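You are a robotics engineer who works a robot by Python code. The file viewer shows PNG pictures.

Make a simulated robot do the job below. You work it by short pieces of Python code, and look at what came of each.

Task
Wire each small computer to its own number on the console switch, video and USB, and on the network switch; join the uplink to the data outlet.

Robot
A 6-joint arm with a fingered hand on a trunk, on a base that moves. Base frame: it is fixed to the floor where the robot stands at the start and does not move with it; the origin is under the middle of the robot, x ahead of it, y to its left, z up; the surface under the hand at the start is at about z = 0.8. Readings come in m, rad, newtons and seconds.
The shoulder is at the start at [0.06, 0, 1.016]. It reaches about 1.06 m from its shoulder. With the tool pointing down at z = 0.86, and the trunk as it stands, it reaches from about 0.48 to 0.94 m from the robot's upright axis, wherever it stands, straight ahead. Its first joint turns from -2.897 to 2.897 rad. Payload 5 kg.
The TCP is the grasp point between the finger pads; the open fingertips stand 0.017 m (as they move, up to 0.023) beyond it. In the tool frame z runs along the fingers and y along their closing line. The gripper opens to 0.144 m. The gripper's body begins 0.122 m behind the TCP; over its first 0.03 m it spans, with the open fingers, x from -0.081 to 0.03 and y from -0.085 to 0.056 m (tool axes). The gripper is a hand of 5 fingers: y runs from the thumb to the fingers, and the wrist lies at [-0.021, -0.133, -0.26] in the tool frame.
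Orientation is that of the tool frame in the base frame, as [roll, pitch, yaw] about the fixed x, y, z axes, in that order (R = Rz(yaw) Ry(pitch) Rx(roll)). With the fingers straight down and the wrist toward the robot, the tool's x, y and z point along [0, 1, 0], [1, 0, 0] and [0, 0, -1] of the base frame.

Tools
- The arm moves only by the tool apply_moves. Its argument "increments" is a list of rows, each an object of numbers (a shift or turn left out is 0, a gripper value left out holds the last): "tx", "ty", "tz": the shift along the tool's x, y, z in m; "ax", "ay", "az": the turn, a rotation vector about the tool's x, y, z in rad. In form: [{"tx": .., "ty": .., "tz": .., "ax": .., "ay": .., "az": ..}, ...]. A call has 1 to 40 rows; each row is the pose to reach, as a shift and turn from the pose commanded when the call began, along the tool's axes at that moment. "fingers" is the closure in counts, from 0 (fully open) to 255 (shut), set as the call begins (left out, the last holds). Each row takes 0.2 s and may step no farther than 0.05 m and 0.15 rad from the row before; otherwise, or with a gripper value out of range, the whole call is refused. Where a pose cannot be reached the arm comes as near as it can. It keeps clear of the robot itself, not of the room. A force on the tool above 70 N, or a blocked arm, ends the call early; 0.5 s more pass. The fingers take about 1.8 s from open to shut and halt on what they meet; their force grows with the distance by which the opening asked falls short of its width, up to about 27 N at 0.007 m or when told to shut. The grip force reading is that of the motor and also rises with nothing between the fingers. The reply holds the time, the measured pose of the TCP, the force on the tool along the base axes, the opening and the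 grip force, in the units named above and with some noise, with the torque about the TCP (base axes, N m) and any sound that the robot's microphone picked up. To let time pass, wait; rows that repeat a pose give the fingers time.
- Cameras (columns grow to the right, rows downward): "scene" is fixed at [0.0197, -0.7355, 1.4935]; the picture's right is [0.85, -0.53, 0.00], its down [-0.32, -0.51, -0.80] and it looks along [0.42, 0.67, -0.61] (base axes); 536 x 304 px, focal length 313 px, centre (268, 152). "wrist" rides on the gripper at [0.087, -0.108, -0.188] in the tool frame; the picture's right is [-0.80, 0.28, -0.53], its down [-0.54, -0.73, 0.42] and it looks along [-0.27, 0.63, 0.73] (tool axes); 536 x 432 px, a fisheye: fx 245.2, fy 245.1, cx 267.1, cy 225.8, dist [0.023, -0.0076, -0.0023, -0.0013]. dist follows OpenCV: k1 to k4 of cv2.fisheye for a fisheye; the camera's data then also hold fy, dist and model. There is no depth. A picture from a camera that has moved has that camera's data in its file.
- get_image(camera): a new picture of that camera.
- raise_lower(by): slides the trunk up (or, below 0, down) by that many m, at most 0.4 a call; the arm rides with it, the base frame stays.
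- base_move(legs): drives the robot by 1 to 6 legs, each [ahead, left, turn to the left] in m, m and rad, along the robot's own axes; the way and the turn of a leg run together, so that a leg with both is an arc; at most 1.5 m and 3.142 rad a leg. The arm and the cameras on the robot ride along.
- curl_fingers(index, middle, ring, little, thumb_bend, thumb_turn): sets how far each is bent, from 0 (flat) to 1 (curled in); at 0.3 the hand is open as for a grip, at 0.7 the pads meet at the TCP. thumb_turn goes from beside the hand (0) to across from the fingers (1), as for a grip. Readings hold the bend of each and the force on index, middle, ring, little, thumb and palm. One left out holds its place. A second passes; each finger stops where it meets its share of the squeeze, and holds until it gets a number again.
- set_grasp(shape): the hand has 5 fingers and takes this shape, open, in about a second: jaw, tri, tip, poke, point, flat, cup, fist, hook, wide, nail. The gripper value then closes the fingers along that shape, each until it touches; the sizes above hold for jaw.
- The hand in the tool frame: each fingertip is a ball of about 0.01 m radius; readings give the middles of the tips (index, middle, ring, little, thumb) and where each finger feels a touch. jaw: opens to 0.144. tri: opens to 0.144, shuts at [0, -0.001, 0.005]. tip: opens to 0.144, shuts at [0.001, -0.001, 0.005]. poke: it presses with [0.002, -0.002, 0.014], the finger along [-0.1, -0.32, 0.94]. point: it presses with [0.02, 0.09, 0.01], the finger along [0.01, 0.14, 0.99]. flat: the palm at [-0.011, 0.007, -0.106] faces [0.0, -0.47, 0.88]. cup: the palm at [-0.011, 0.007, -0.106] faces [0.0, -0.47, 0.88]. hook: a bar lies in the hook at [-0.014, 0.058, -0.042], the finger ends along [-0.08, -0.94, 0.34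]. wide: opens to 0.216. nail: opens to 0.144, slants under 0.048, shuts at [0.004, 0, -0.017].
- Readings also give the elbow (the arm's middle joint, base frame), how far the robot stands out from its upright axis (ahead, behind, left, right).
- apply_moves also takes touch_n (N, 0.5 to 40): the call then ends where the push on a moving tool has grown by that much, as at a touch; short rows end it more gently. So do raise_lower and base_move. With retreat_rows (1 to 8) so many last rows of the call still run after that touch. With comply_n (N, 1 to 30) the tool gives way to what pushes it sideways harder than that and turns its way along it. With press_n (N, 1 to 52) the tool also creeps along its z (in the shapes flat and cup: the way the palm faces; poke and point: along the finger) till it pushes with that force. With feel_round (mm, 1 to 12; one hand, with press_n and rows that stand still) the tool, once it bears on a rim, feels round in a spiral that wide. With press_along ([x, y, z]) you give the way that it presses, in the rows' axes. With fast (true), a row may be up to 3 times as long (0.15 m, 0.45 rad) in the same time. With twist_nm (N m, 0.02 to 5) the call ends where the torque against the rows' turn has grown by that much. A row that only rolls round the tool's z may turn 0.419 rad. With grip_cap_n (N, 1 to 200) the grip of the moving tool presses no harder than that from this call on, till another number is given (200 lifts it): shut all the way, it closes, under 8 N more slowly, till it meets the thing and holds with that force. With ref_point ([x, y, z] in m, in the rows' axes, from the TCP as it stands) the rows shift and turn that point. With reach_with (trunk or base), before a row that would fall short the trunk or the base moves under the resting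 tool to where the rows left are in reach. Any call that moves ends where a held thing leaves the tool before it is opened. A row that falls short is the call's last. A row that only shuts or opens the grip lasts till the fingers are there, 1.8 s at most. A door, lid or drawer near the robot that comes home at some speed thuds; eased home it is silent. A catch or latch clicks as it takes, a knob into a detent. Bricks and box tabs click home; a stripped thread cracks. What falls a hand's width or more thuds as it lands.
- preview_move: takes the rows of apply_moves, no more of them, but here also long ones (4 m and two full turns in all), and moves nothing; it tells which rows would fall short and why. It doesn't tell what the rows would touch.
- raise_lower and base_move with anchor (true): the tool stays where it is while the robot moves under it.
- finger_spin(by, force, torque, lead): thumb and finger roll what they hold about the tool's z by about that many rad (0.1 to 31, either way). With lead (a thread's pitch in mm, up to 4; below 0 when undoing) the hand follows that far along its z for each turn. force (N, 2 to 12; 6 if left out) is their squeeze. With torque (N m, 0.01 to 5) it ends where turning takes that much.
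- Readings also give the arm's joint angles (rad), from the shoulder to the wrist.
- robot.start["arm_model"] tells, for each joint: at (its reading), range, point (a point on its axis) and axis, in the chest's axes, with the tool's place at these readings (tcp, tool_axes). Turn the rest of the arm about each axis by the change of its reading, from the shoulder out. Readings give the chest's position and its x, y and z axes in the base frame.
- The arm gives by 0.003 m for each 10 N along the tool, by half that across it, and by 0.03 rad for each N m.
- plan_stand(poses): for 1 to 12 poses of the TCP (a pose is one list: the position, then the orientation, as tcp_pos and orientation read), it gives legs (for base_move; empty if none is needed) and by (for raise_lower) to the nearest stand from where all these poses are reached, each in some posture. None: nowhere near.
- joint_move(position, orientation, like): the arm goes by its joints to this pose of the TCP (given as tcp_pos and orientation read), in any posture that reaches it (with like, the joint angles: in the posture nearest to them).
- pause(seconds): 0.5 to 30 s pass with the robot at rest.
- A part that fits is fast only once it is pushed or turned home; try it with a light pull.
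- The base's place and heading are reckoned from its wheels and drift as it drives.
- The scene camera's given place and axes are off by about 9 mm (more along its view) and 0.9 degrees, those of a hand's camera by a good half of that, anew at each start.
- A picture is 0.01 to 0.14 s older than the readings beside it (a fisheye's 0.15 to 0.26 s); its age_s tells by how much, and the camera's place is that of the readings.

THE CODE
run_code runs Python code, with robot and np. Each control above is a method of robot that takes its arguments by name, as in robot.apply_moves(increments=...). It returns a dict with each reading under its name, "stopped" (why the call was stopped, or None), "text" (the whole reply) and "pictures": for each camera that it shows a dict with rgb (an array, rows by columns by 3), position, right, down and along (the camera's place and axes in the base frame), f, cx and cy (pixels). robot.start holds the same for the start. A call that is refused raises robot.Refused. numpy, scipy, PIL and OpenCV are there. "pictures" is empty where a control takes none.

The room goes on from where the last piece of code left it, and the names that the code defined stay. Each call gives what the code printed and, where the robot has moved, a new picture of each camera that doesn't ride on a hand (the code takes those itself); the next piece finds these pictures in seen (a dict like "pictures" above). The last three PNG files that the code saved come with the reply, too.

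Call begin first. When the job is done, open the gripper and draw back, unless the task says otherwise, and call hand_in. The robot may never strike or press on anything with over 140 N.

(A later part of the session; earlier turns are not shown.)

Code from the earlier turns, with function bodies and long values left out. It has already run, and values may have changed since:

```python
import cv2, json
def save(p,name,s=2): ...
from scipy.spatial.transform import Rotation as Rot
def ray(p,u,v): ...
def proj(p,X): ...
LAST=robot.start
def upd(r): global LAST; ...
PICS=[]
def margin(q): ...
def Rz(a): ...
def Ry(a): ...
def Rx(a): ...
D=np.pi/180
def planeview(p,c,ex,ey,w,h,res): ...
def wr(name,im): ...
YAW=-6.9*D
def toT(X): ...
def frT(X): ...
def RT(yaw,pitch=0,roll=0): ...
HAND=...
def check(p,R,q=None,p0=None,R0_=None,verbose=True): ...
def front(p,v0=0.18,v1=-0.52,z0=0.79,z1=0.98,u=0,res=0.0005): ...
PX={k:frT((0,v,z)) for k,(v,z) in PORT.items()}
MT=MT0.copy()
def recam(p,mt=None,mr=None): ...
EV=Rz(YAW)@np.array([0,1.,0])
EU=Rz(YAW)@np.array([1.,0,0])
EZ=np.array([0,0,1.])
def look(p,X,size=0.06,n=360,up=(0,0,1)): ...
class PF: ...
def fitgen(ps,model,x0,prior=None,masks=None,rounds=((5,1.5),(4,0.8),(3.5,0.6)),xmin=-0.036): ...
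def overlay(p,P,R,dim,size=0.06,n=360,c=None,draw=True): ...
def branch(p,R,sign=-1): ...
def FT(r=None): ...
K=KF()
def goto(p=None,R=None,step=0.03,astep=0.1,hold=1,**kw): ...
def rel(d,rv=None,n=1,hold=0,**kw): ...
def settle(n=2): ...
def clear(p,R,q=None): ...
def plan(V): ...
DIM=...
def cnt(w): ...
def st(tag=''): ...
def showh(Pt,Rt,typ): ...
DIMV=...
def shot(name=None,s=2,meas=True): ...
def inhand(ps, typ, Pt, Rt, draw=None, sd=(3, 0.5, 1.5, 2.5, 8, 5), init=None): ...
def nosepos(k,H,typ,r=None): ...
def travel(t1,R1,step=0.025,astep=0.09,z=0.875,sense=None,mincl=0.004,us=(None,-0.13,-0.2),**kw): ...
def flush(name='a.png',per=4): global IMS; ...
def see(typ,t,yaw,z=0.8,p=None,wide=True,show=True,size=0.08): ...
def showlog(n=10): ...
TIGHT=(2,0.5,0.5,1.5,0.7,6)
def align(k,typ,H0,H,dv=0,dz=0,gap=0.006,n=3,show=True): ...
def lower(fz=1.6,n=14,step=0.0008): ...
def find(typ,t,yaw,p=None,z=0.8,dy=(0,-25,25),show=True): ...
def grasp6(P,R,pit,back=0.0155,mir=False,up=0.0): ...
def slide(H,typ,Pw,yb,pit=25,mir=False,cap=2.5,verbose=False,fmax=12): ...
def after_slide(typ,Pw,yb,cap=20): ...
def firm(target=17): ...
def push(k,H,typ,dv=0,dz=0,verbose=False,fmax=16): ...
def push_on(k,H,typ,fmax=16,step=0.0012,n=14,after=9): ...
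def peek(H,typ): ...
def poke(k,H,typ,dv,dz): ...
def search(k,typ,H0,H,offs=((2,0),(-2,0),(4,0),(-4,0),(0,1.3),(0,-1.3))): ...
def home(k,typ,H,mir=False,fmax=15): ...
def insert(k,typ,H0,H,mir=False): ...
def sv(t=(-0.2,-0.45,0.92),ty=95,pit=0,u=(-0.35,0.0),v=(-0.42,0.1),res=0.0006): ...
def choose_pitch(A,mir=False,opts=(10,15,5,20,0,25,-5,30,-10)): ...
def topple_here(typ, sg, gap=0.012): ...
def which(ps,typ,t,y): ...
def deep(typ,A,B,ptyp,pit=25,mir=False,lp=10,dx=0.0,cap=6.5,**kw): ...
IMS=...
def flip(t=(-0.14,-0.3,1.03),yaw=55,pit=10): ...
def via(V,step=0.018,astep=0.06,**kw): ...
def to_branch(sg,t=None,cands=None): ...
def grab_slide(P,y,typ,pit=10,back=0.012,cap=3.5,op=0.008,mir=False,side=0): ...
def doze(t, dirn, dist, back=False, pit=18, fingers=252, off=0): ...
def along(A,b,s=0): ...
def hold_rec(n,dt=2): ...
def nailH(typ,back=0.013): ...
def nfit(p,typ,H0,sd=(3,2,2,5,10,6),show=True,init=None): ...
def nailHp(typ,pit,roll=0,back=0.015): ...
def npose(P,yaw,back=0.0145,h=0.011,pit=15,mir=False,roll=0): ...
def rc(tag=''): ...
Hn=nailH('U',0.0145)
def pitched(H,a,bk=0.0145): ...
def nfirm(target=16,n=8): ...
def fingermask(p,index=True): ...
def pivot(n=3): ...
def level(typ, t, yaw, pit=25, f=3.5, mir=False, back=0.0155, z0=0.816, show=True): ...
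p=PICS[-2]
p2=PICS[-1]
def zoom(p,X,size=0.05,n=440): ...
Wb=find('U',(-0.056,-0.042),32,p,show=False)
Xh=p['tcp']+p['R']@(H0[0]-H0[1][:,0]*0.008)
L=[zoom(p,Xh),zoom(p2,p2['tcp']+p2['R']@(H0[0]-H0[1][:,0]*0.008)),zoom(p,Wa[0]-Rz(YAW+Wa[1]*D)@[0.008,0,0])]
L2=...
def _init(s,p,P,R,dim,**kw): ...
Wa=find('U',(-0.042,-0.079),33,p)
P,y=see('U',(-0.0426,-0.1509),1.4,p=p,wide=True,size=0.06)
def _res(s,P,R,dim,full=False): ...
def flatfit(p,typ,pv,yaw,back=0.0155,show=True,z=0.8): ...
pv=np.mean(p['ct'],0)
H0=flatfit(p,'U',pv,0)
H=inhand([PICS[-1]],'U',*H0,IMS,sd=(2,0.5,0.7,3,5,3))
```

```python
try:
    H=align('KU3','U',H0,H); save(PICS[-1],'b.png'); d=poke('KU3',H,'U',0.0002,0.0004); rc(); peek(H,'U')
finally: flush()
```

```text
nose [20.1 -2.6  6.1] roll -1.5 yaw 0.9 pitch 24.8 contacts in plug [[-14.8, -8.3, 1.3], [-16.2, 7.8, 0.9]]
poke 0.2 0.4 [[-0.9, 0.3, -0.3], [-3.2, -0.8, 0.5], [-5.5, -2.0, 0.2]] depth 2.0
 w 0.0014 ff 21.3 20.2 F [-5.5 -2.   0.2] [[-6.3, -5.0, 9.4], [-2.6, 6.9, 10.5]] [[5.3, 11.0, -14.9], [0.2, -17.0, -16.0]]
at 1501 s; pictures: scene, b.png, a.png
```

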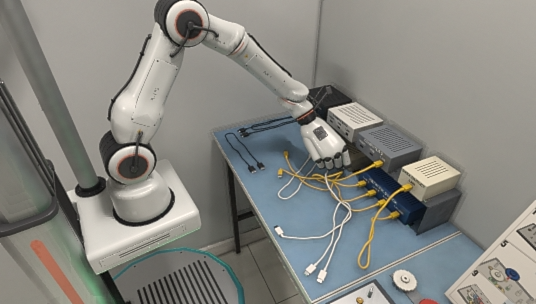

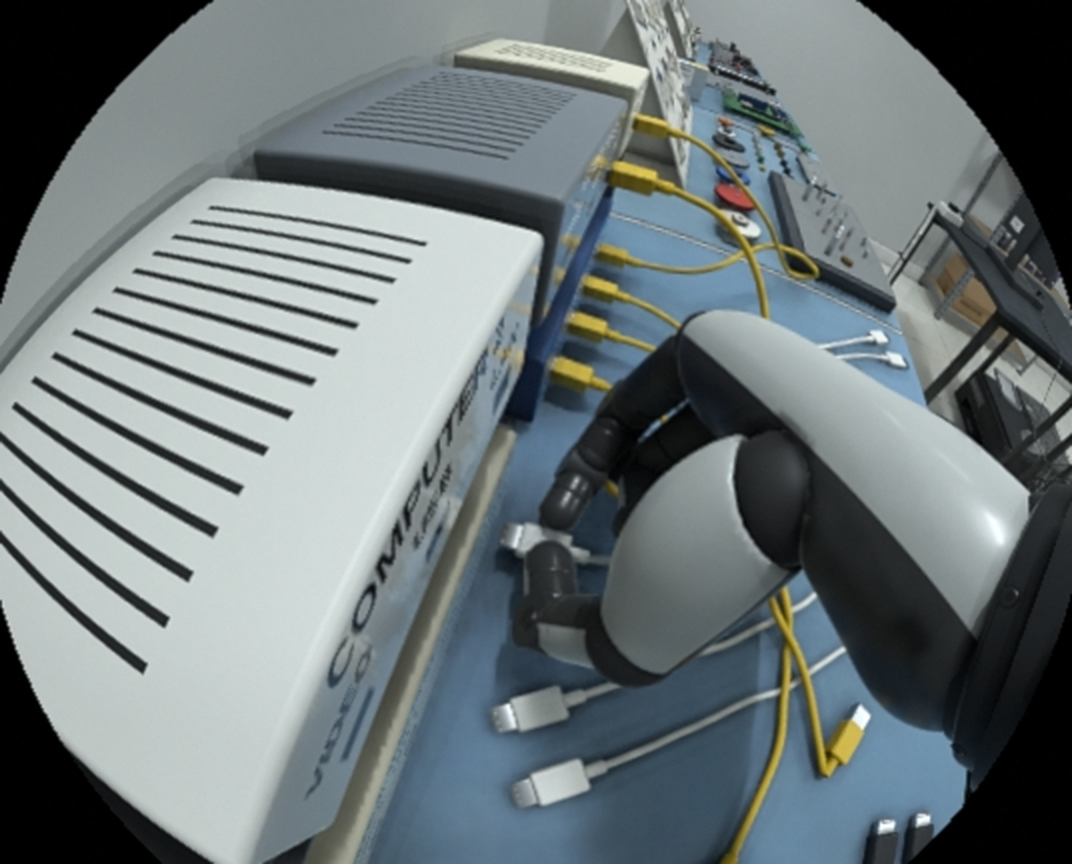

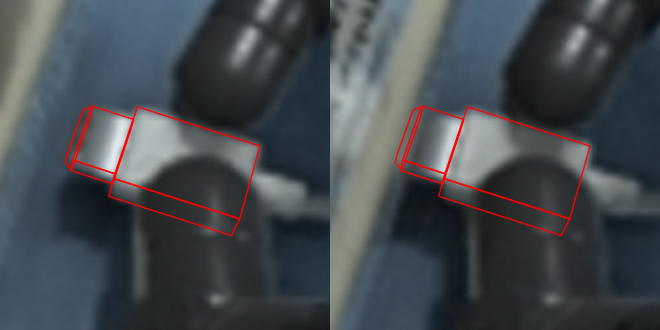

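```python
try:
    sn=push_on('KU3',H,'U',fmax=14,after=5); rc(); peek(H,'U'); print(sn)
finally: flush()
```

```text
push_on 6.2:8.7 7.4:10.2 8.6:8.7 7.4:-0.6 [ 7.4 -0.1  1.7]
 w 0.0 ff 0.0 0.1 F [0.6 1.1 0.7] None [[6.2, 4.1, -18.2], [2.9, -10.5, -18.6]]
False
at 1505 s; pictures: scene, a.png
```

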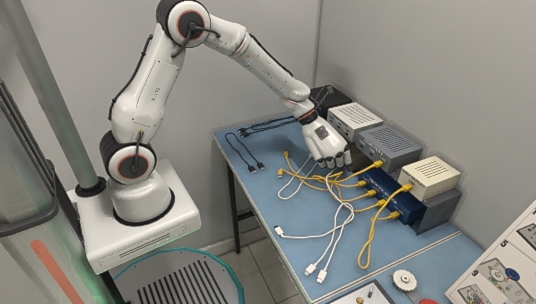

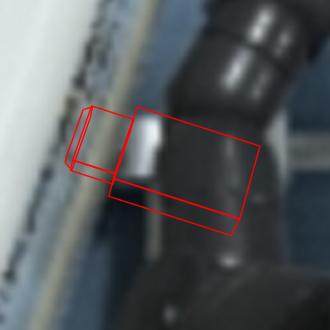

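```python
print(LAST['text'][-400:]); showlog(5)
rel((-0.008,0,0.004),n=2); rel((0,0,0),hold=2,fingers=cnt(0.026)); rel((-0.04,0,0.03),n=4,hold=1); p=shot('b.png'); IMS.append(look(p,PX['KU3']-EU*0.02,0.1,330)); flush()
```

```text
-0.0527, -0.0083, -0.1014], [0.0032, -0.0109, -0.0185]]
joint angles: [0.009, 0.473, 0.0, 1.885, -1.311, 0.925, 2.402]
elbow: [0.2543, 0.0008, 1.314]
trunk travel left (down, up): [-0.425, 0.165]
robot x, y, heading: [0.0016, -0.0021, -0.0]
stands out: [0.709, 0.319, 0.319, 0.319]
chest position: [0.001, -0.0003, 1.0151]
chest axes: [[1.0, 0.0, -0.0012], [0.0, 1.0, -0.0002], [0.0012, 0.0002, 1.0]]
1500.4 [ -15.8 -151.9  816.8] [-2.2 -1.1  1. ] [0. 0. 0.] [-5.5 -2.   0.2] 21.3 20.2 1.0156 {} []
1501.6 [ -14.6 -152.4  816.8] [-3.5 -0.2  0.5] [0. 0. 0.] [-8.7 -0.3  0.4] 20.6 21.1 1.0155 {} []
1502.3 [ -13.4 -152.4  816.8] [-4.3 -0.4  0.3] [0. 0. 0.] [-10.2   0.3   0.8] 20.4 21.7 1.0155 {} []
1503.0 [ -12.2 -152.4  817.1] [-3.5  0.5  0.1] [0. 0. 0.] [-8.7  0.1  0.5] 21.5 21.2 1.0154 {} []
1504.1 [ -11.  -152.4  817.1] [-2.4  0.3  1.1] [-2.4  0.3  1.1] [0.6 1.1 0.7] 0.0 0.1 1.0151 {} []
at 1509 s; pictures: scene, b.png, a.png
```

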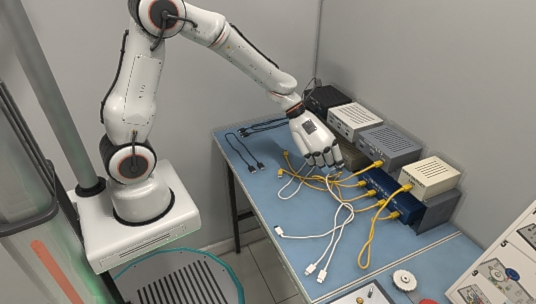

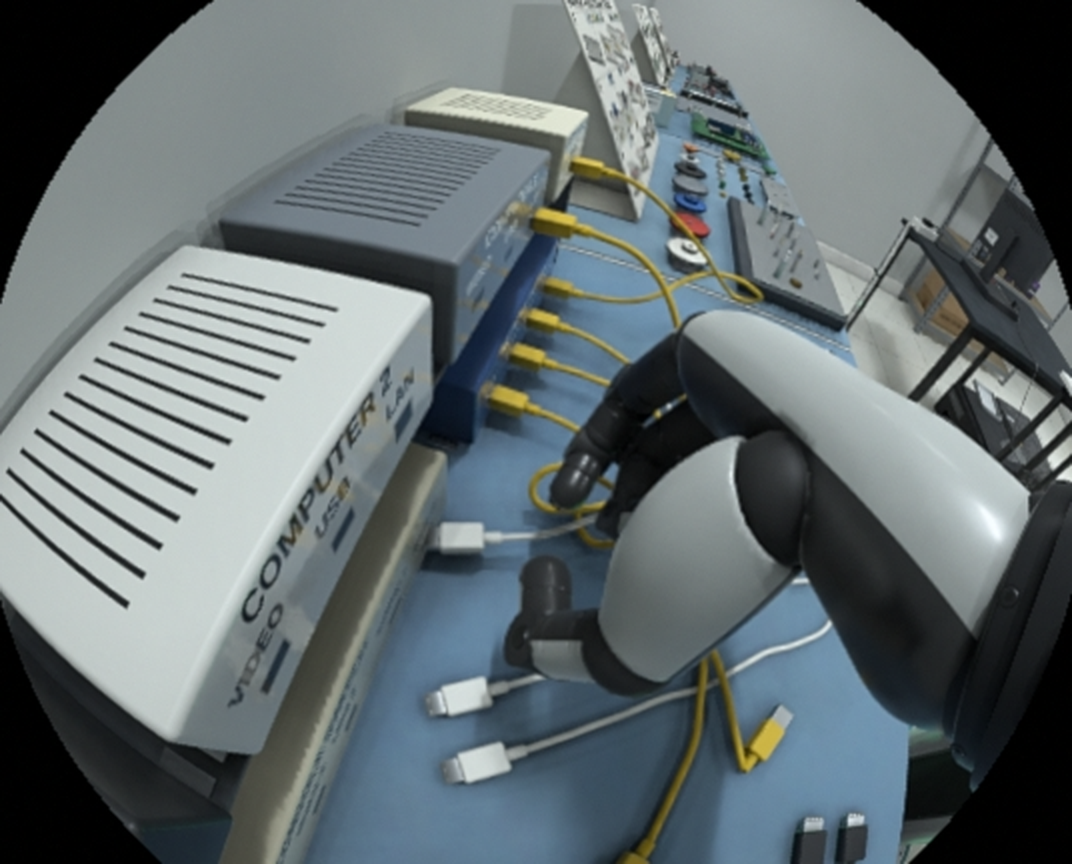

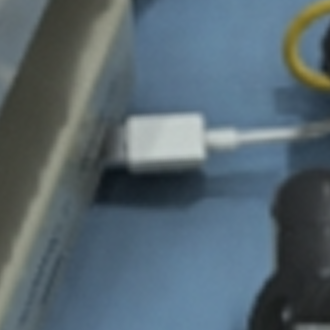

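```python
def portfit(k,typ,out=0.006,p=None,show=True,sd=(4,0.5,0.4,8,8,3)):
    # plug hanging in the port: the point of its axis at the port's mouth stays put
    p=p or shot(); dm=np.array(DIMV[typ]); sd=np.array(sd,float)
    def model(x):
        R=Rz(YAW+x[3]*0.04)@Ry(x[4]*0.04)@Rx(x[5]*0.04); return PX[k]+EV*x[1]/1e3+EZ*x[2]/1e3-R[:,0]*(out+x[0]/1e3),R,dm
    x,c,_=fitgen([p],model,np.zeros(6),prior=lambda x:np.r_[x[:3]/sd[:3],x[3:]*0.04/D/sd[3:]],masks=[fingermask(p)],rounds=((6,1.6),(5,1.1),(4,0.8),(3.5,0.6)))
    if show: IMS.append(overlay(p,*model(x),size=0.06,n=330))
    print('portfit',k,'gap %.1f'%(out*1e3+x[0]),np.round(x[1:3],1),'ypr',np.round(x[3:]*0.04/D,1),c); return model(x)[:2]
def shape(s,w=0.024):
    if LAST.get('shape')!=s: upd(robot.set_grasp(shape=s))
    rel((0,0,0),hold=5,fingers=cnt(w),grip_cap_n=5)
P,R=portfit('KU3','U',p=p)
rel((0,0,0.03),n=2); shape('tip'); st(); goto(frT((-0.05,-0.15,0.85)),RT(0,28)); settle(1); P,R=portfit('KU3','U'); flush()
```

```text
portfit KU3 gap 8.0 [ 0.1 -0. ] ypr [22.2 -0.  -1. ] [np.float64(0.143)]
 T [-0.0601 -0.1518  0.8817] F [-0.   0.1  0.1] w 0.0254 ff [0.0, 0.0] tips [[0.6, 22.9, 6.1], [1.7, -23.8, 3.6]] touch None 
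portfit KU3 gap 8.0 [ 0.1 -0. ] ypr [19.1  3.2 -0.7] [np.float64(0.229)]
at 1517 s; pictures: scene, a.png
```

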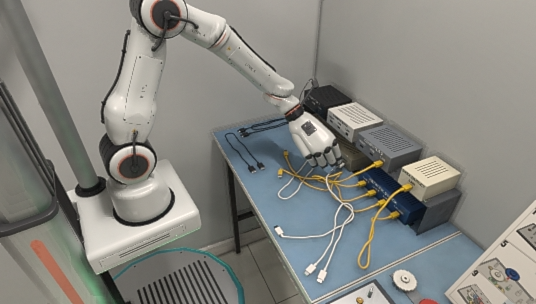

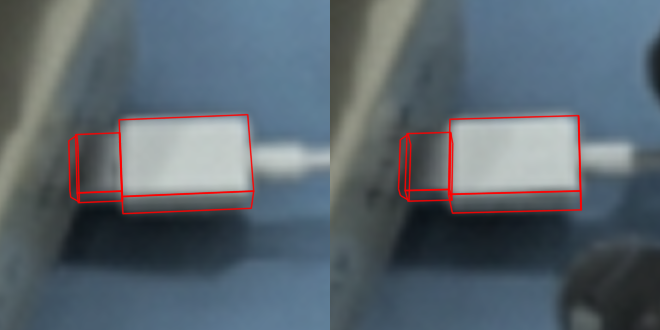

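```python
try:
    g,Rp=grasp6(P,R,27,back=0.016); rel((0,0,0),hold=2,fingers=cnt(0.028)); print(check(g,Rp)[4])
    goto(g+[0,0,0.015],Rp,step=0.008); settle(1); P,R=portfit('KU3','U',out=0.008)
    g,Rp=grasp6(P,R,27,back=0.016); goto(g,Rp,step=0.003,touch_n=3); P,R=portfit('KU3','U',out=0.008); g,Rp=grasp6(P,R,27,back=0.016); goto(g,Rp,step=0.003)
    H0=(K.R.T@(P-K.p),K.R.T@R); rel((0,0,0),hold=3,fingers=255,grip_cap_n=4); rc(); rel((0,0,0),hold=3,fingers=255,grip_cap_n=12); rc()
    shot(); H=inhand([PICS[-1]],'U',*H0,IMS,sd=(2,0.5,2,3,5,5)); showh(*H,'U')
finally: flush()
```

```text
q [ 0.1   0.35  0.    2.06 -1.5   0.6   2.4 ] margin 0.50 jump 0.04 err 0.0000 {'table': 0.011, 'dev': 0.006, 'wall': 0.226, 'back': 0.139}
{'table': 0.011, 'dev': 0.006, 'wall': 0.226, 'back': 0.139}
portfit KU3 gap 8.4 [ 0.5 -0.2] ypr [21.8 -0.6  0.1] [np.float64(0.102)]
portfit KU3 gap 7.8 [-0.1  0.4] ypr [17.4 -7.4  5.6] [np.float64(0.478)]
 w 0.0089 ff 4.4 3.7 F [-0.3 -0.8  0.6] [[1.2, -8.0, -2.3], [-1.3, 10.4, -1.1]] [[0.7, 15.8, 6.9], [0.3, -18.2, 5.0]]
 w 0.0082 ff 12.8 11.7 F [-1.8 -1.7  0. ] [[0.1, -8.3, -0.9], [0.7, 8.8, 0.6]] [[1.7, 15.7, 5.4], [0.3, -17.1, 3.8]]
  nose [23.  -2.2 15.1] roll -4.2 yaw 5.5 pitch 31.7 contacts in plug [[-15.1, -7.5, -2.9], [-15.1, 8.1, -1.7]]
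at 1528 s; pictures: scene, a.png
```

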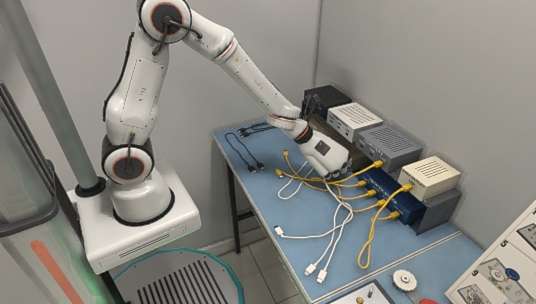

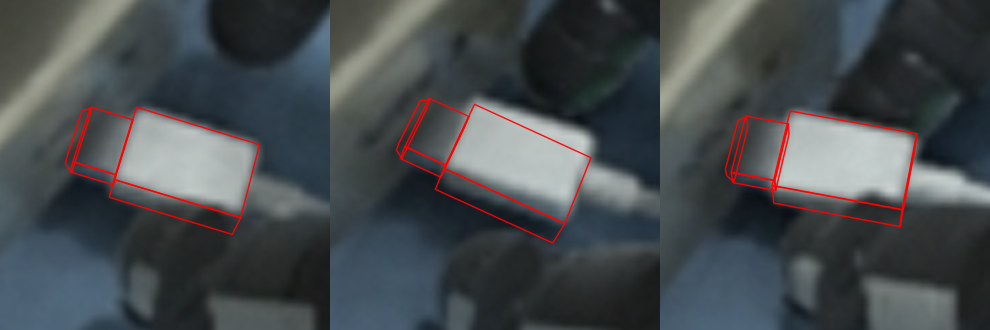

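```python
def wpose(H): return K.p+K.R@H[0],K.R@H[1]
def ypr(R): return np.round(Rot.from_matrix(Rz(-YAW)@R).as_euler('ZYX')/D,1)
def straighten(k,typ,H,n=6,frac=1.0):
    Pw,Rw=wpose(H); out=((PX[k]-Pw)@EU)/(Rw[:,0]@EU); m=Pw+Rw[:,0]*out; print('straighten',ypr(Rw),'out %.1f'%(out*1e3),np.round((m-PX[k])@Rz(YAW)*1e3,1))
    mt=K.R.T@(m-K.p); rv=Rot.from_matrix(Rz(YAW)@Rw.T).as_rotvec()*frac; R0_=K.R.copy()
    for i in range(1,n+1):
        f=FT(); m=m+Rz(YAW)@np.r_[np.clip((f[0]+1.5)*0.0003,-0.0005,0.0005),np.clip(f[1:]*0.0003,-0.0006,0.0006)*(np.abs(f[1:])>0.6)]
        R=Rot.from_rotvec(rv*i/n).as_matrix()@R0_; goto(m-R@mt,R,hold=2,meas=False); print(np.round(FT(),1),end=' ')
    print()
try:
    print(ypr(wpose(H)[1])); rel((0,0,0),hold=3,fingers=255,grip_cap_n=20); straighten('KU3','U',H,n=7); rc(); shot(); H2=inhand([PICS[-1]],'U',*H,IMS,sd=(2,0.5,1.5,3,4,5)); showh(*H2,'U'); print(ypr(wpose(H2)[1]),nosepos('KU3',H2,'U')); portfit('KU3','U',out=0.007)
finally: flush()
```

```text
[23.4 -3.2  1.1]
straighten [23.4 -3.2  1.1] out 7.9 [-0.   1.   1.5]
[-0.3 -0.6 -0.2] [-1.3 -0.4 -0.2] [-1.8 -0.7  0.3] [-1.2 -0.1 -0.1] [-1.8 -0.9  0.2] [-2.2 -1.  -0.2] [-1.9 -1.   0. ] 
 w 0.0033 ff 17.8 19.6 F [-1.9 -1.   0. ] [[2.1, -5.4, -4.7], [2.9, 6.9, -0.6]] [[1.2, 14.0, 6.8], [-2.6, -14.6, 4.2]]
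  nose [23.4 -4.4 13.9] roll -8.7 yaw 10.7 pitch 33.1 contacts in plug [[-16.4, -7.7, -2.4], [-14.8, 8.2, -2.7]]
[ 5.3  1.  -4.3] [0.8665 2.5384 2.2638]
portfit KU3 gap 7.0 [0.2 0. ] ypr [  1.6 -11.9   0.2] [np.float64(0.236)]
at 1537 s; pictures: scene, a.png
```

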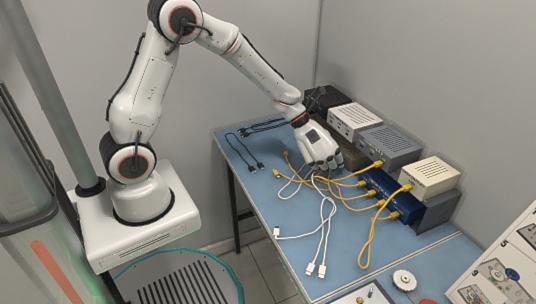

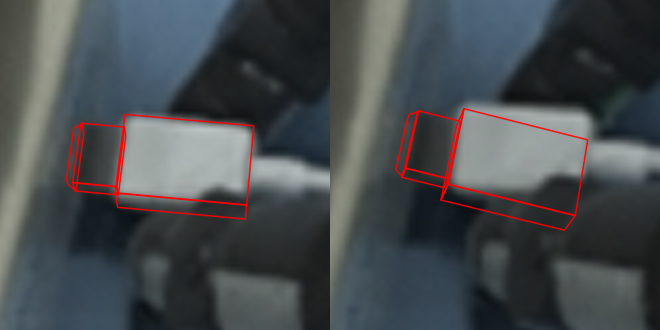

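```python
try:
    for i in range(4): rel((-0.002,0,0),hold=2,meas=False); print(np.round(FT(),1),end=' ')
    rel((-0.022,0,0.003),n=4,hold=2); rc(); settle(1); p=shot('b.png'); H2=inhand([p],'U',*H2,IMS,sd=(2,0.5,1.5,3,4,5)); showh(*H2,'U'); peek(H2,'U')
    im=look(p,PX['KU3'],0.06,330).copy(); cv2.drawMarker(im,(165,165),(255,0,0),cv2.MARKER_CROSS,8); IMS.append(im)
finally: flush()
```

```text
[-0.1 -0.2  0. ] [0.1 0.1 0.1] [-0.   0.  -0.1] [-0.  -0.2 -0.4]  w 0.0002 ff 16.0 22.8 F [-0.   0.2 -0.1] [[1.3, 0.1, -23.1], [3.0, 2.2, -14.8]] [[1.9, 5.8, 5.8], [-1.0, -9.7, 4.2]]
  nose [18.6 -6.  10.4] roll -8.7 yaw 13.9 pitch 32.8 contacts in plug [[-20.0, -7.6, 13.8], [-15.0, 5.9, 9.5]]
at 1545 s; pictures: scene, b.png, a.png
```

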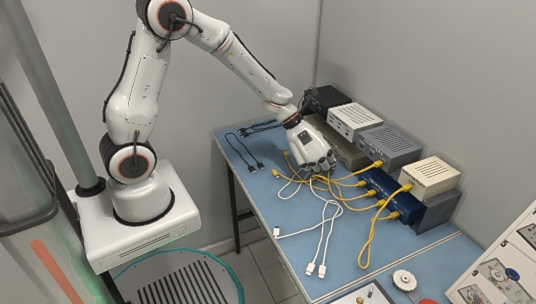

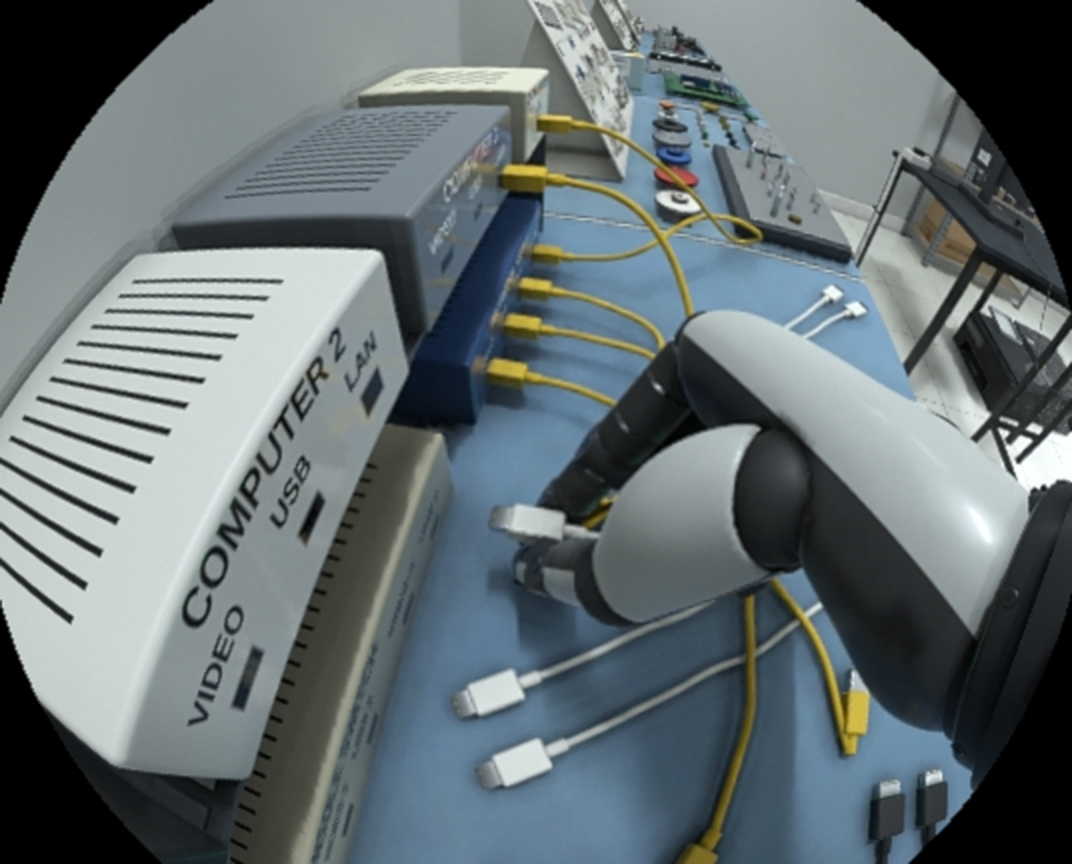

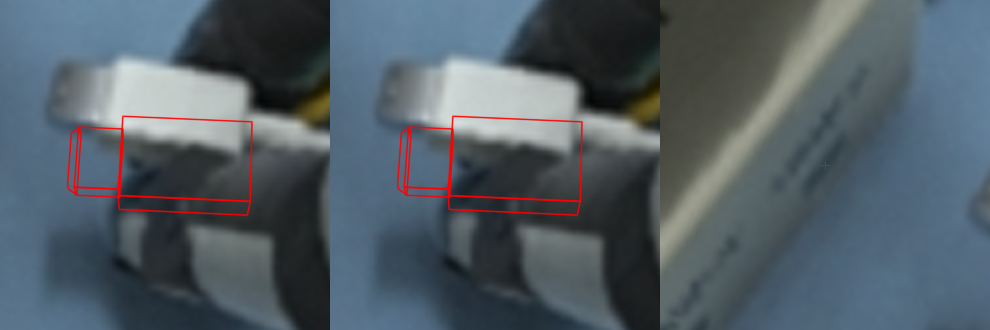

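```python
try:
    goto(frT((-0.07,-0.145,0.822)),RT(8,15),step=0.008,touch_n=4); lower(); rel((0,0,0.001)); 
    rel((0,0,0),hold=2,fingers=255,grip_cap_n=3)
    for w in (0.004,0.008,0.012,0.017,0.024): rel((0,0,0),hold=2,fingers=cnt(w)); rc(w)
    rel((-0.02,0,0.035),n=4,hold=1); p=shot('b.png'); IMS.append(look(p,frT((-0.06,-0.145,0.805)),0.08,330))
finally: flush()
```

```text
0.004 w 0.0083 ff 0.4 0.4 F [-0.1  0.1  1.6] [[1.6, -3.0, -11.6], [2.9, 3.5, -14.6]] [[2.0, 9.0, 4.6], [-0.3, -10.9, 3.5]]
0.008 w 0.0092 ff 0.0 0.9 F [ 0.3 -0.3  0.6] None [[0.9, 14.8, 6.5], [0.0, -15.8, 5.0]]
0.012 w 0.0179 ff 0.0 1.3 F [ 0.1 -0.3  1.3] None [[0.7, 17.0, 4.7], [-0.4, -19.0, 3.7]]
0.017 w 0.0175 ff 0.2 0.9 F [0.2 0.  1.6] None [[0.7, 20.2, 6.1], [0.1, -20.8, 3.9]]
0.024 w 0.0229 ff 0.1 2.6 F [ 0.1 -0.1  2. ] None [[1.2, 21.5, 6.0], [-0.2, -24.7, 5.3]]
at 1561 s; pictures: scene, b.png, a.png
```

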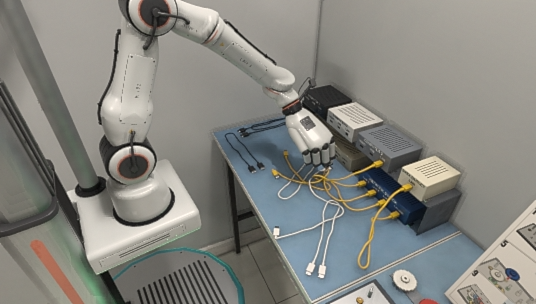

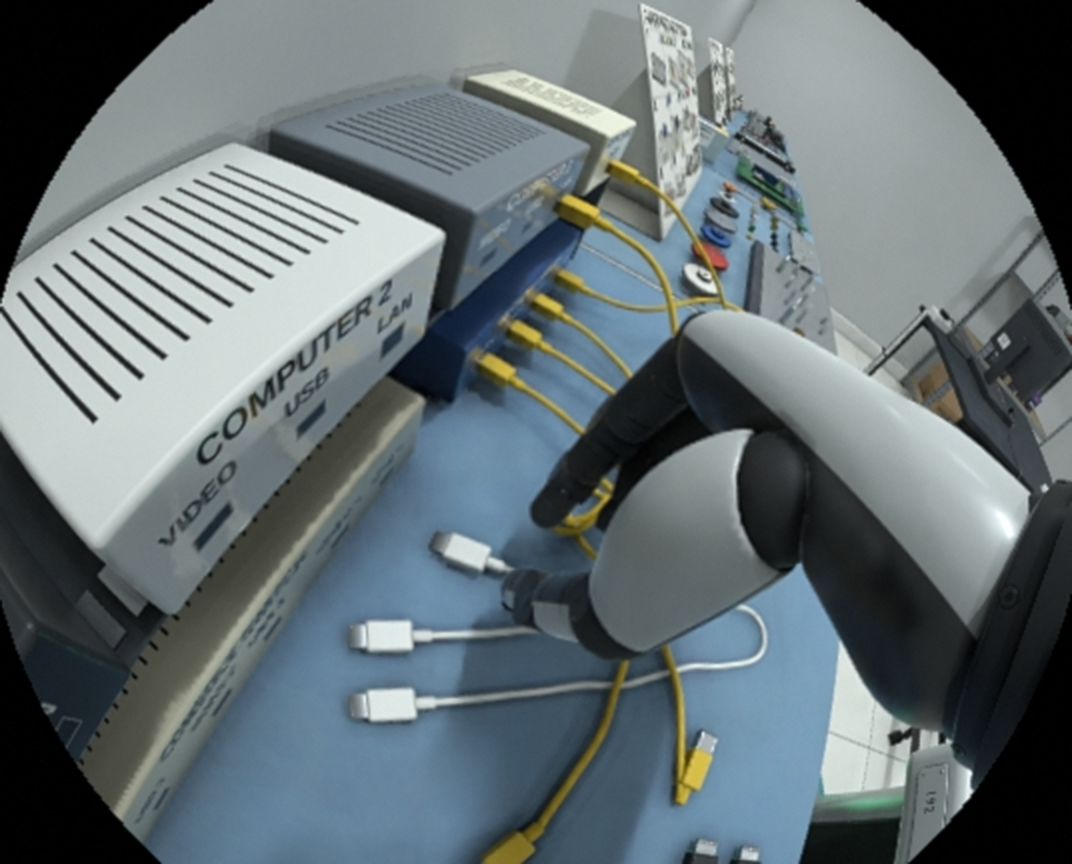

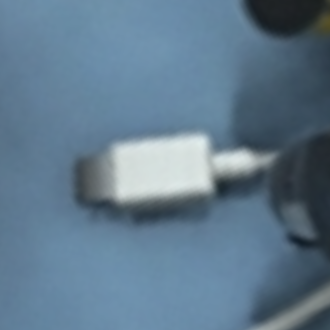

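```python
def face(p,k,w=0.04,h=0.03,n=440,dz=0.003): return planeview(recam(p),PX[k]+EZ*dz,-EV,-EZ,w,h,w/n*0.99999)
ps=[]
for t,ty,pit in (((-0.11,-0.2,0.85),55,20),((-0.13,-0.15,0.85),75,15)):
    travel(t,RT(ty,pit),z=0.86); settle(1); qs=[shot() for i in range(4)]; q=qs[-1]; q['rgb']=np.mean([a['rgb'] for a in qs],0).astype(np.uint8); ps.append(q); print(toT(q['position']))
wr('a.png',np.vstack([np.hstack([face(q,k) for k in ks]) for q in ps for ks in (('C2V','C2U','C2L'),)]))
wr('b.png',np.vstack([front(q,v0=0.15,v1=-0.2,z0=0.8,z1=0.86,res=0.0003) for q in ps])); save(ps[-1],'c.png')
```

```text
[-0.19   -0.1168  1.0572]
[-0.2289 -0.0813  1.0554]
at 1574 s; pictures: scene, a.png, b.png, c.png
```

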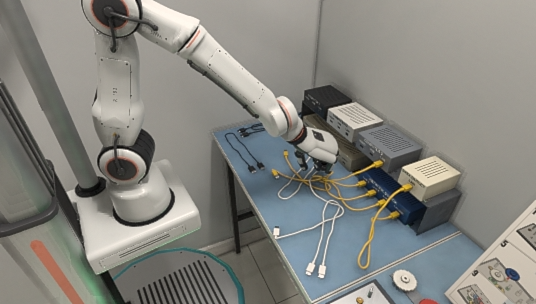

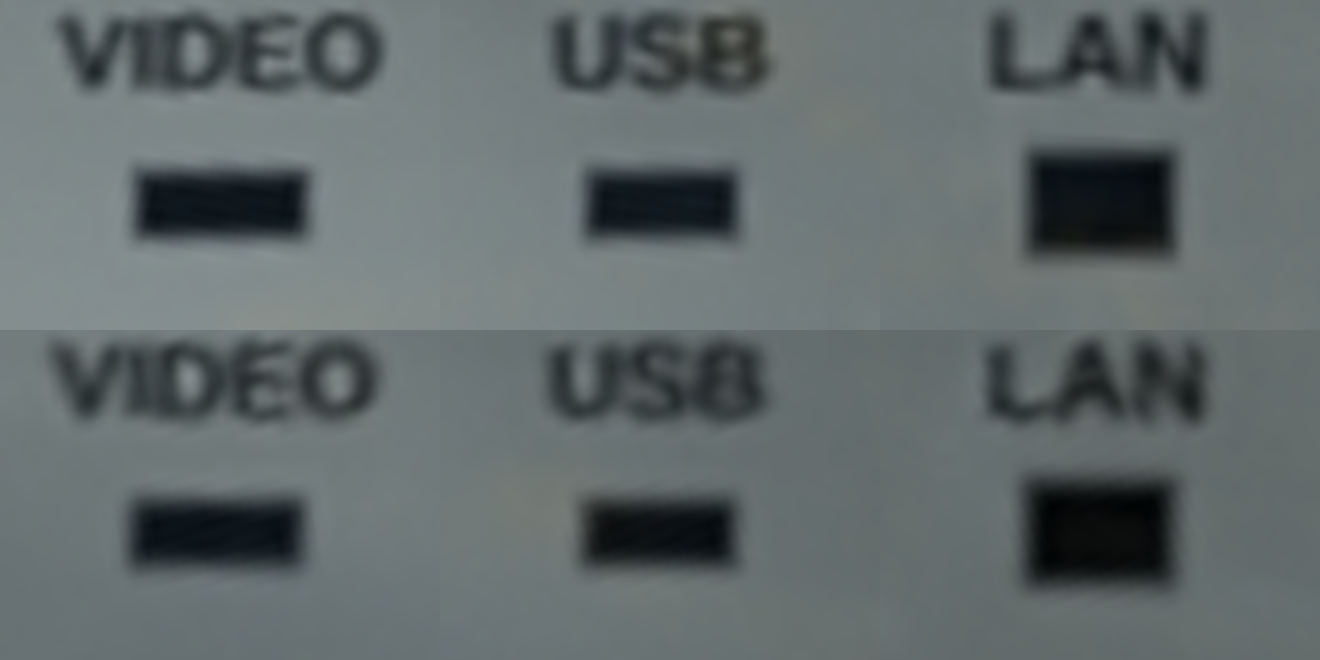

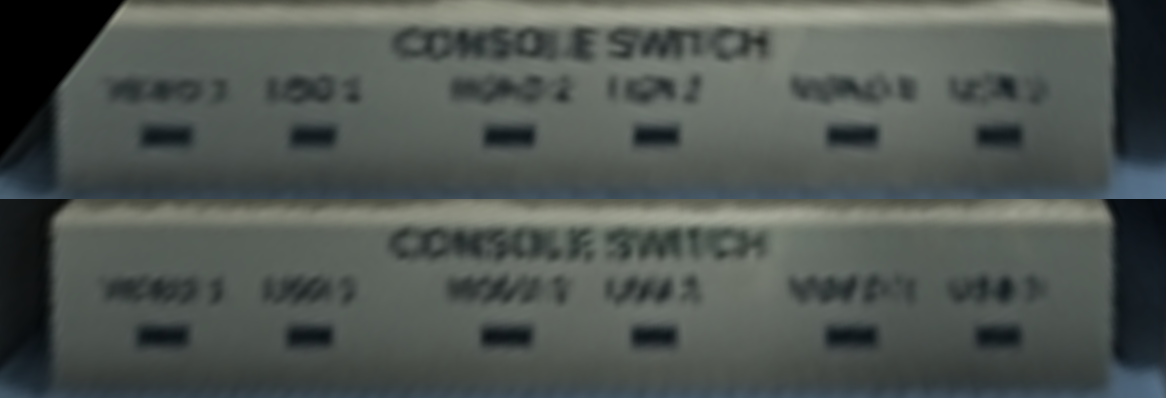

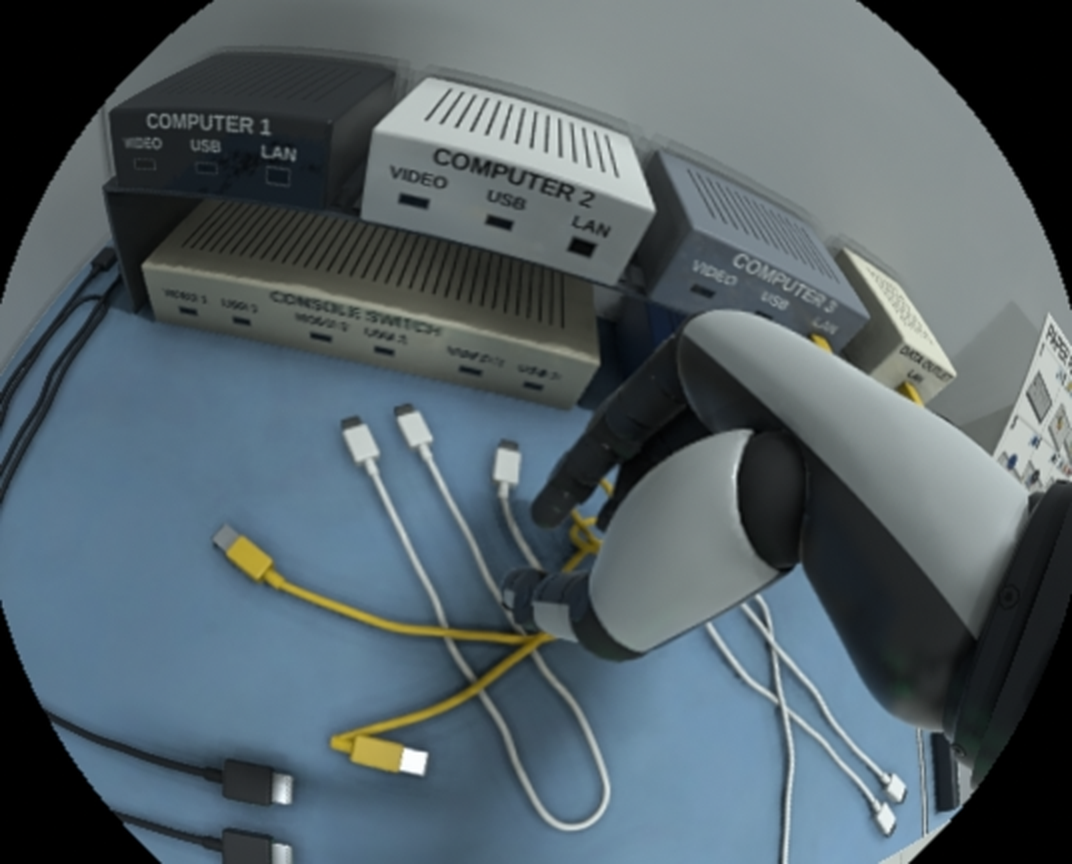

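```python
def stackface(k,w=0.05,h=0.026,dz=0.007,res=0.00012,N=25):
    X=PX[k]+EZ*0.014; sc=[]
    for i,q in enumerate(PICS):
        if 'tcp' not in q: continue
        c=toT(q['position'])
        if c[0]>-0.03: continue
        uv=proj(q,np.array([X,X+EV*0.001,X+EZ*0.001]))
        if np.linalg.norm(uv[0]-[267,226])>235 or not(10<uv[0,1]<420): continue
        # line of sight must pass under the computers
        J=np.c_[uv[1]-uv[0],uv[2]-uv[0]]; s=np.linalg.svd(J)[1]; sc.append((s[1],i))
    sc.sort(reverse=True); ims=[planeview(PICS[i],PX[k]+EZ*dz,-EV,-EZ,w,h,res).astype(np.float32).mean(2) for s,i in sc[:N*3]]
    ref=planeview(ps[0],PX[k]+EZ*dz,-EV,-EZ,w,h,res).astype(np.float32).mean(2); out=[]
    for it in range(2):
        out=[]
        for im in ims:
            m=14; r=cv2.matchTemplate(im,ref[m:-m,m:-m],cv2.TM_CCOEFF_NORMED); _,mx,_,loc=cv2.minMaxLoc(r)
            if mx>0.75: a=cv2.warpAffine(im,np.float32([[1,0,m-loc[0]],[0,1,m-loc[1]]]),im.shape[::-1],borderMode=cv2.BORDER_REPLICATE); out.append((a-a.mean())/a.std())
            if len(out)>=N: break
        ref=np.mean(out,0).astype(np.float32)
    print(k,len(out),np.round(sc[0][0],2)); a=ref+1.5*(ref-cv2.GaussianBlur(ref,(0,0),8)); return np.clip(150+a*35,0,255).astype(np.uint8)
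L=[stackface(k) for k in ('KV1','KU1','KV2','KU2','KV3','KU3')]
im=np.vstack([np.hstack(L[0::2]),np.hstack(L[1::2])]); wr('a.png',np.dstack([im]*3))
```

```text
numpy/_core/fromnumeric.py:3860: RuntimeWarning: Mean of empty slice.
  return _methods._mean(a, axis=axis, dtype=dtype,
numpy/_core/_methods.py:144: RuntimeWarning: invalid value encountered in scalar divide
  ret = ret.dtype.type(ret / rcount)
Traceback (most recent call last):
  File "code156", line 21, in <module>
    L=[stackface(k) for k in ('KV1','KU1','KV2','KU2','KV3','KU3')]
       ~~~~~~~~~^^^
  File "code156", line 16, in stackface
    m=14; r=cv2.matchTemplate(im,ref[m:-m,m:-m],cv2.TM_CCOEFF_NORMED); _,mx,_,loc=cv2.minMaxLoc(r)
                                 ~~~^^^^^^^^^^^
IndexError: invalid index to scalar variable.
at 1574 s; pictures: none, as the robot has not moved
```

```python
def camscore(t,R,k):
    c=frT(t)+R@MT; X=PX[k]+EZ*0.014; d=X-c; L=np.linalg.norm(d); d/=L; dt=R.T@d
    ang=np.arccos(dt@np.array([-0.27,0.63,0.73])/1.001)/D
    # hand must not hide the label
    Hs=HAND[:-3]; v=Hs[:,:3]-MT; s=np.clip(v@dt,0,L); occ=(np.linalg.norm(v-s[:,None]*dt,axis=1)-Hs[:,3]).min()
    return (d@EU)/L if ang<48 and occ>0.025 else 0
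rng=np.random.default_rng(1); best={}
q0=np.array(LAST['joint angles'])
for k in ('KU1','KV2','KV3'):
    c=[]
    for i in range(6000):
        t=np.array([rng.uniform(-0.25,-0.04),toT(PX[k])[1]+rng.uniform(-0.28,0.1),rng.uniform(0.85,0.95)]); a=(rng.uniform(-10,130),rng.uniform(-40,50),rng.uniform(-60,30)); R=RT(*a); s=camscore(t,R,k)
        if s>3.5 and min(clear(frT(t),R).values())>0.03: c.append((s,t,a))
    c.sort(key=lambda x:-x[0])
    for s,t,a in c[:40]:
        q=branch(frT(t),RT(*a),1)
        if q is not None and margin(q)>0.15 and q[5]>0.3 and min(clear(frT(t),RT(*a),q).values())>0.03: best[k]=(t,a); print(k,round(s,2),np.round(t,3),np.round(a),np.round(q,2),toT(frT(t)+RT(*a)@MT)); break
print(camscore((-0.11,-0.2,0.85),RT(55,20),'KV2'))
```

```text
code157:3: RuntimeWarning: invalid value encountered in arccos
  ang=np.arccos(dt@np.array([-0.27,0.63,0.73])/1.001)/D
KU1 4.41 [-0.104 -0.081  0.857] [ 34.  -4. -49.] [-0.42  0.62  0.    2.07 -2.1   1.84  2.06] [-0.1321  0.1527  0.8899]
KV2 3.74 [-0.119 -0.152  0.857] [ 51. -21. -22.] [-0.17  0.3   0.    2.18 -1.79  1.22  1.67] [-0.1454  0.0666  0.947 ]
KV3 5.07 [-0.063 -0.252  0.9  ] [ 54. -28. -55.] [-0.04  0.58  0.    2.14 -2.53  1.81  1.92] [-0.0986 -0.0182  0.8788]
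1.9058354280498462
at 1574 s; pictures: none, as the robot has not moved
```

```python
V=[((-0.12,-0.22,0.93),RT(55,0,-15)),((-0.085,-0.252,0.915),RT(54,-28,-55))]
plan(V); via(V,touch_n=12); qa=shot('b.png')
V=[((-0.10,-0.16,0.915),RT(54,-28,-55))]; plan(V); via(V,touch_n=12); qb=shot()
wr('a.png',np.vstack([front(q,v0=0.15,v1=-0.2,z0=0.8,z1=0.86,res=0.0003) for q in (qa,qb)]))
```

```text
q [ 0.25 -0.08  0.    2.32 -1.55  0.44  1.63] margin 0.24 jump 0.66 err 0.0001 {'table': 0.044, 'dev': 0.07, 'wall': 0.267, 'back': 0.203}
q [-0.05  0.52  0.    2.21 -2.52  1.82  1.91] margin 0.20 jump 0.13 err 0.0000 {'table': 0.062, 'dev': 0.06, 'wall': 0.212, 'back': 0.193}
Traceback (most recent call last):
  File "code158", line 2, in <module>
    plan(V); via(V,touch_n=12); qa=shot('b.png')
             ~~~^^^^^^^^^^^^^^
  File "code119", line 3, in via
    ps=[(frT(t),R) for t,R in V]; q,M,J,E,C=chain(ps); assert M>0.03 and J<0.36 and E<0.002 and min(C.values())>0.003,(M,J,E,C)
                                                              ^^^^^^^^^^^^^^^^^^^^^^^^^^^^^^^^^^^^^^^^^^^^^^^^^^^^^^^
AssertionError: (np.float64(0.20468573529385825), np.float64(0.6582870771896524), np.float64(7.75885969423873e-05), {'table': 0.044, 'dev': 0.06, 'wall': 0.212, 'back': 0.193})
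at 1574 s; pictures: none, as the robot has not moved
```

```python
print(np.round(LAST['joint angles'],2))
V=[((-0.13,-0.17,0.90),RT(75,-15,0)),((-0.12,-0.22,0.92),RT(60,-25,-20)),((-0.085,-0.252,0.915),RT(54,-28,-55))]
plan(V); via(V); qa=shot('b.png')
V=[((-0.10,-0.16,0.915),RT(54,-28,-55))]; plan(V); via(V); qb=shot()
wr('a.png',np.vstack([front(q,v0=0.15,v1=-0.2,z0=0.8,z1=0.86,res=0.0003) for q in (qa,qb)]))
```

```text
[ 0.44  0.09  0.    2.28  1.04  0.3  -1.06]
q [ 0.15  0.02  0.    2.18 -0.98  0.55  0.68] margin 0.29 jump 0.29 err 0.0001 {'table': 0.041, 'dev': 0.062, 'wall': 0.248, 'back': 0.194}
q [ 0.01  0.1   0.    2.25 -1.81  1.    1.46] margin 0.32 jump 0.12 err 0.0000 {'table': 0.089, 'dev': 0.062, 'wall': 0.241, 'back': 0.195}
q [-0.05  0.52  0.    2.21 -2.52  1.82  1.91] margin 0.28 jump 0.08 err 0.0000 {'table': 0.062, 'dev': 0.06, 'wall': 0.212, 'back': 0.193}
q [-0.28  0.53  0.    2.17 -2.38  1.93  1.81] margin 0.35 jump 0.03 err 0.0000 {'table': 0.061, 'dev': 0.062, 'wall': 0.12, 'back': 0.195}
at 1583 s; pictures: scene, b.png, a.png
```

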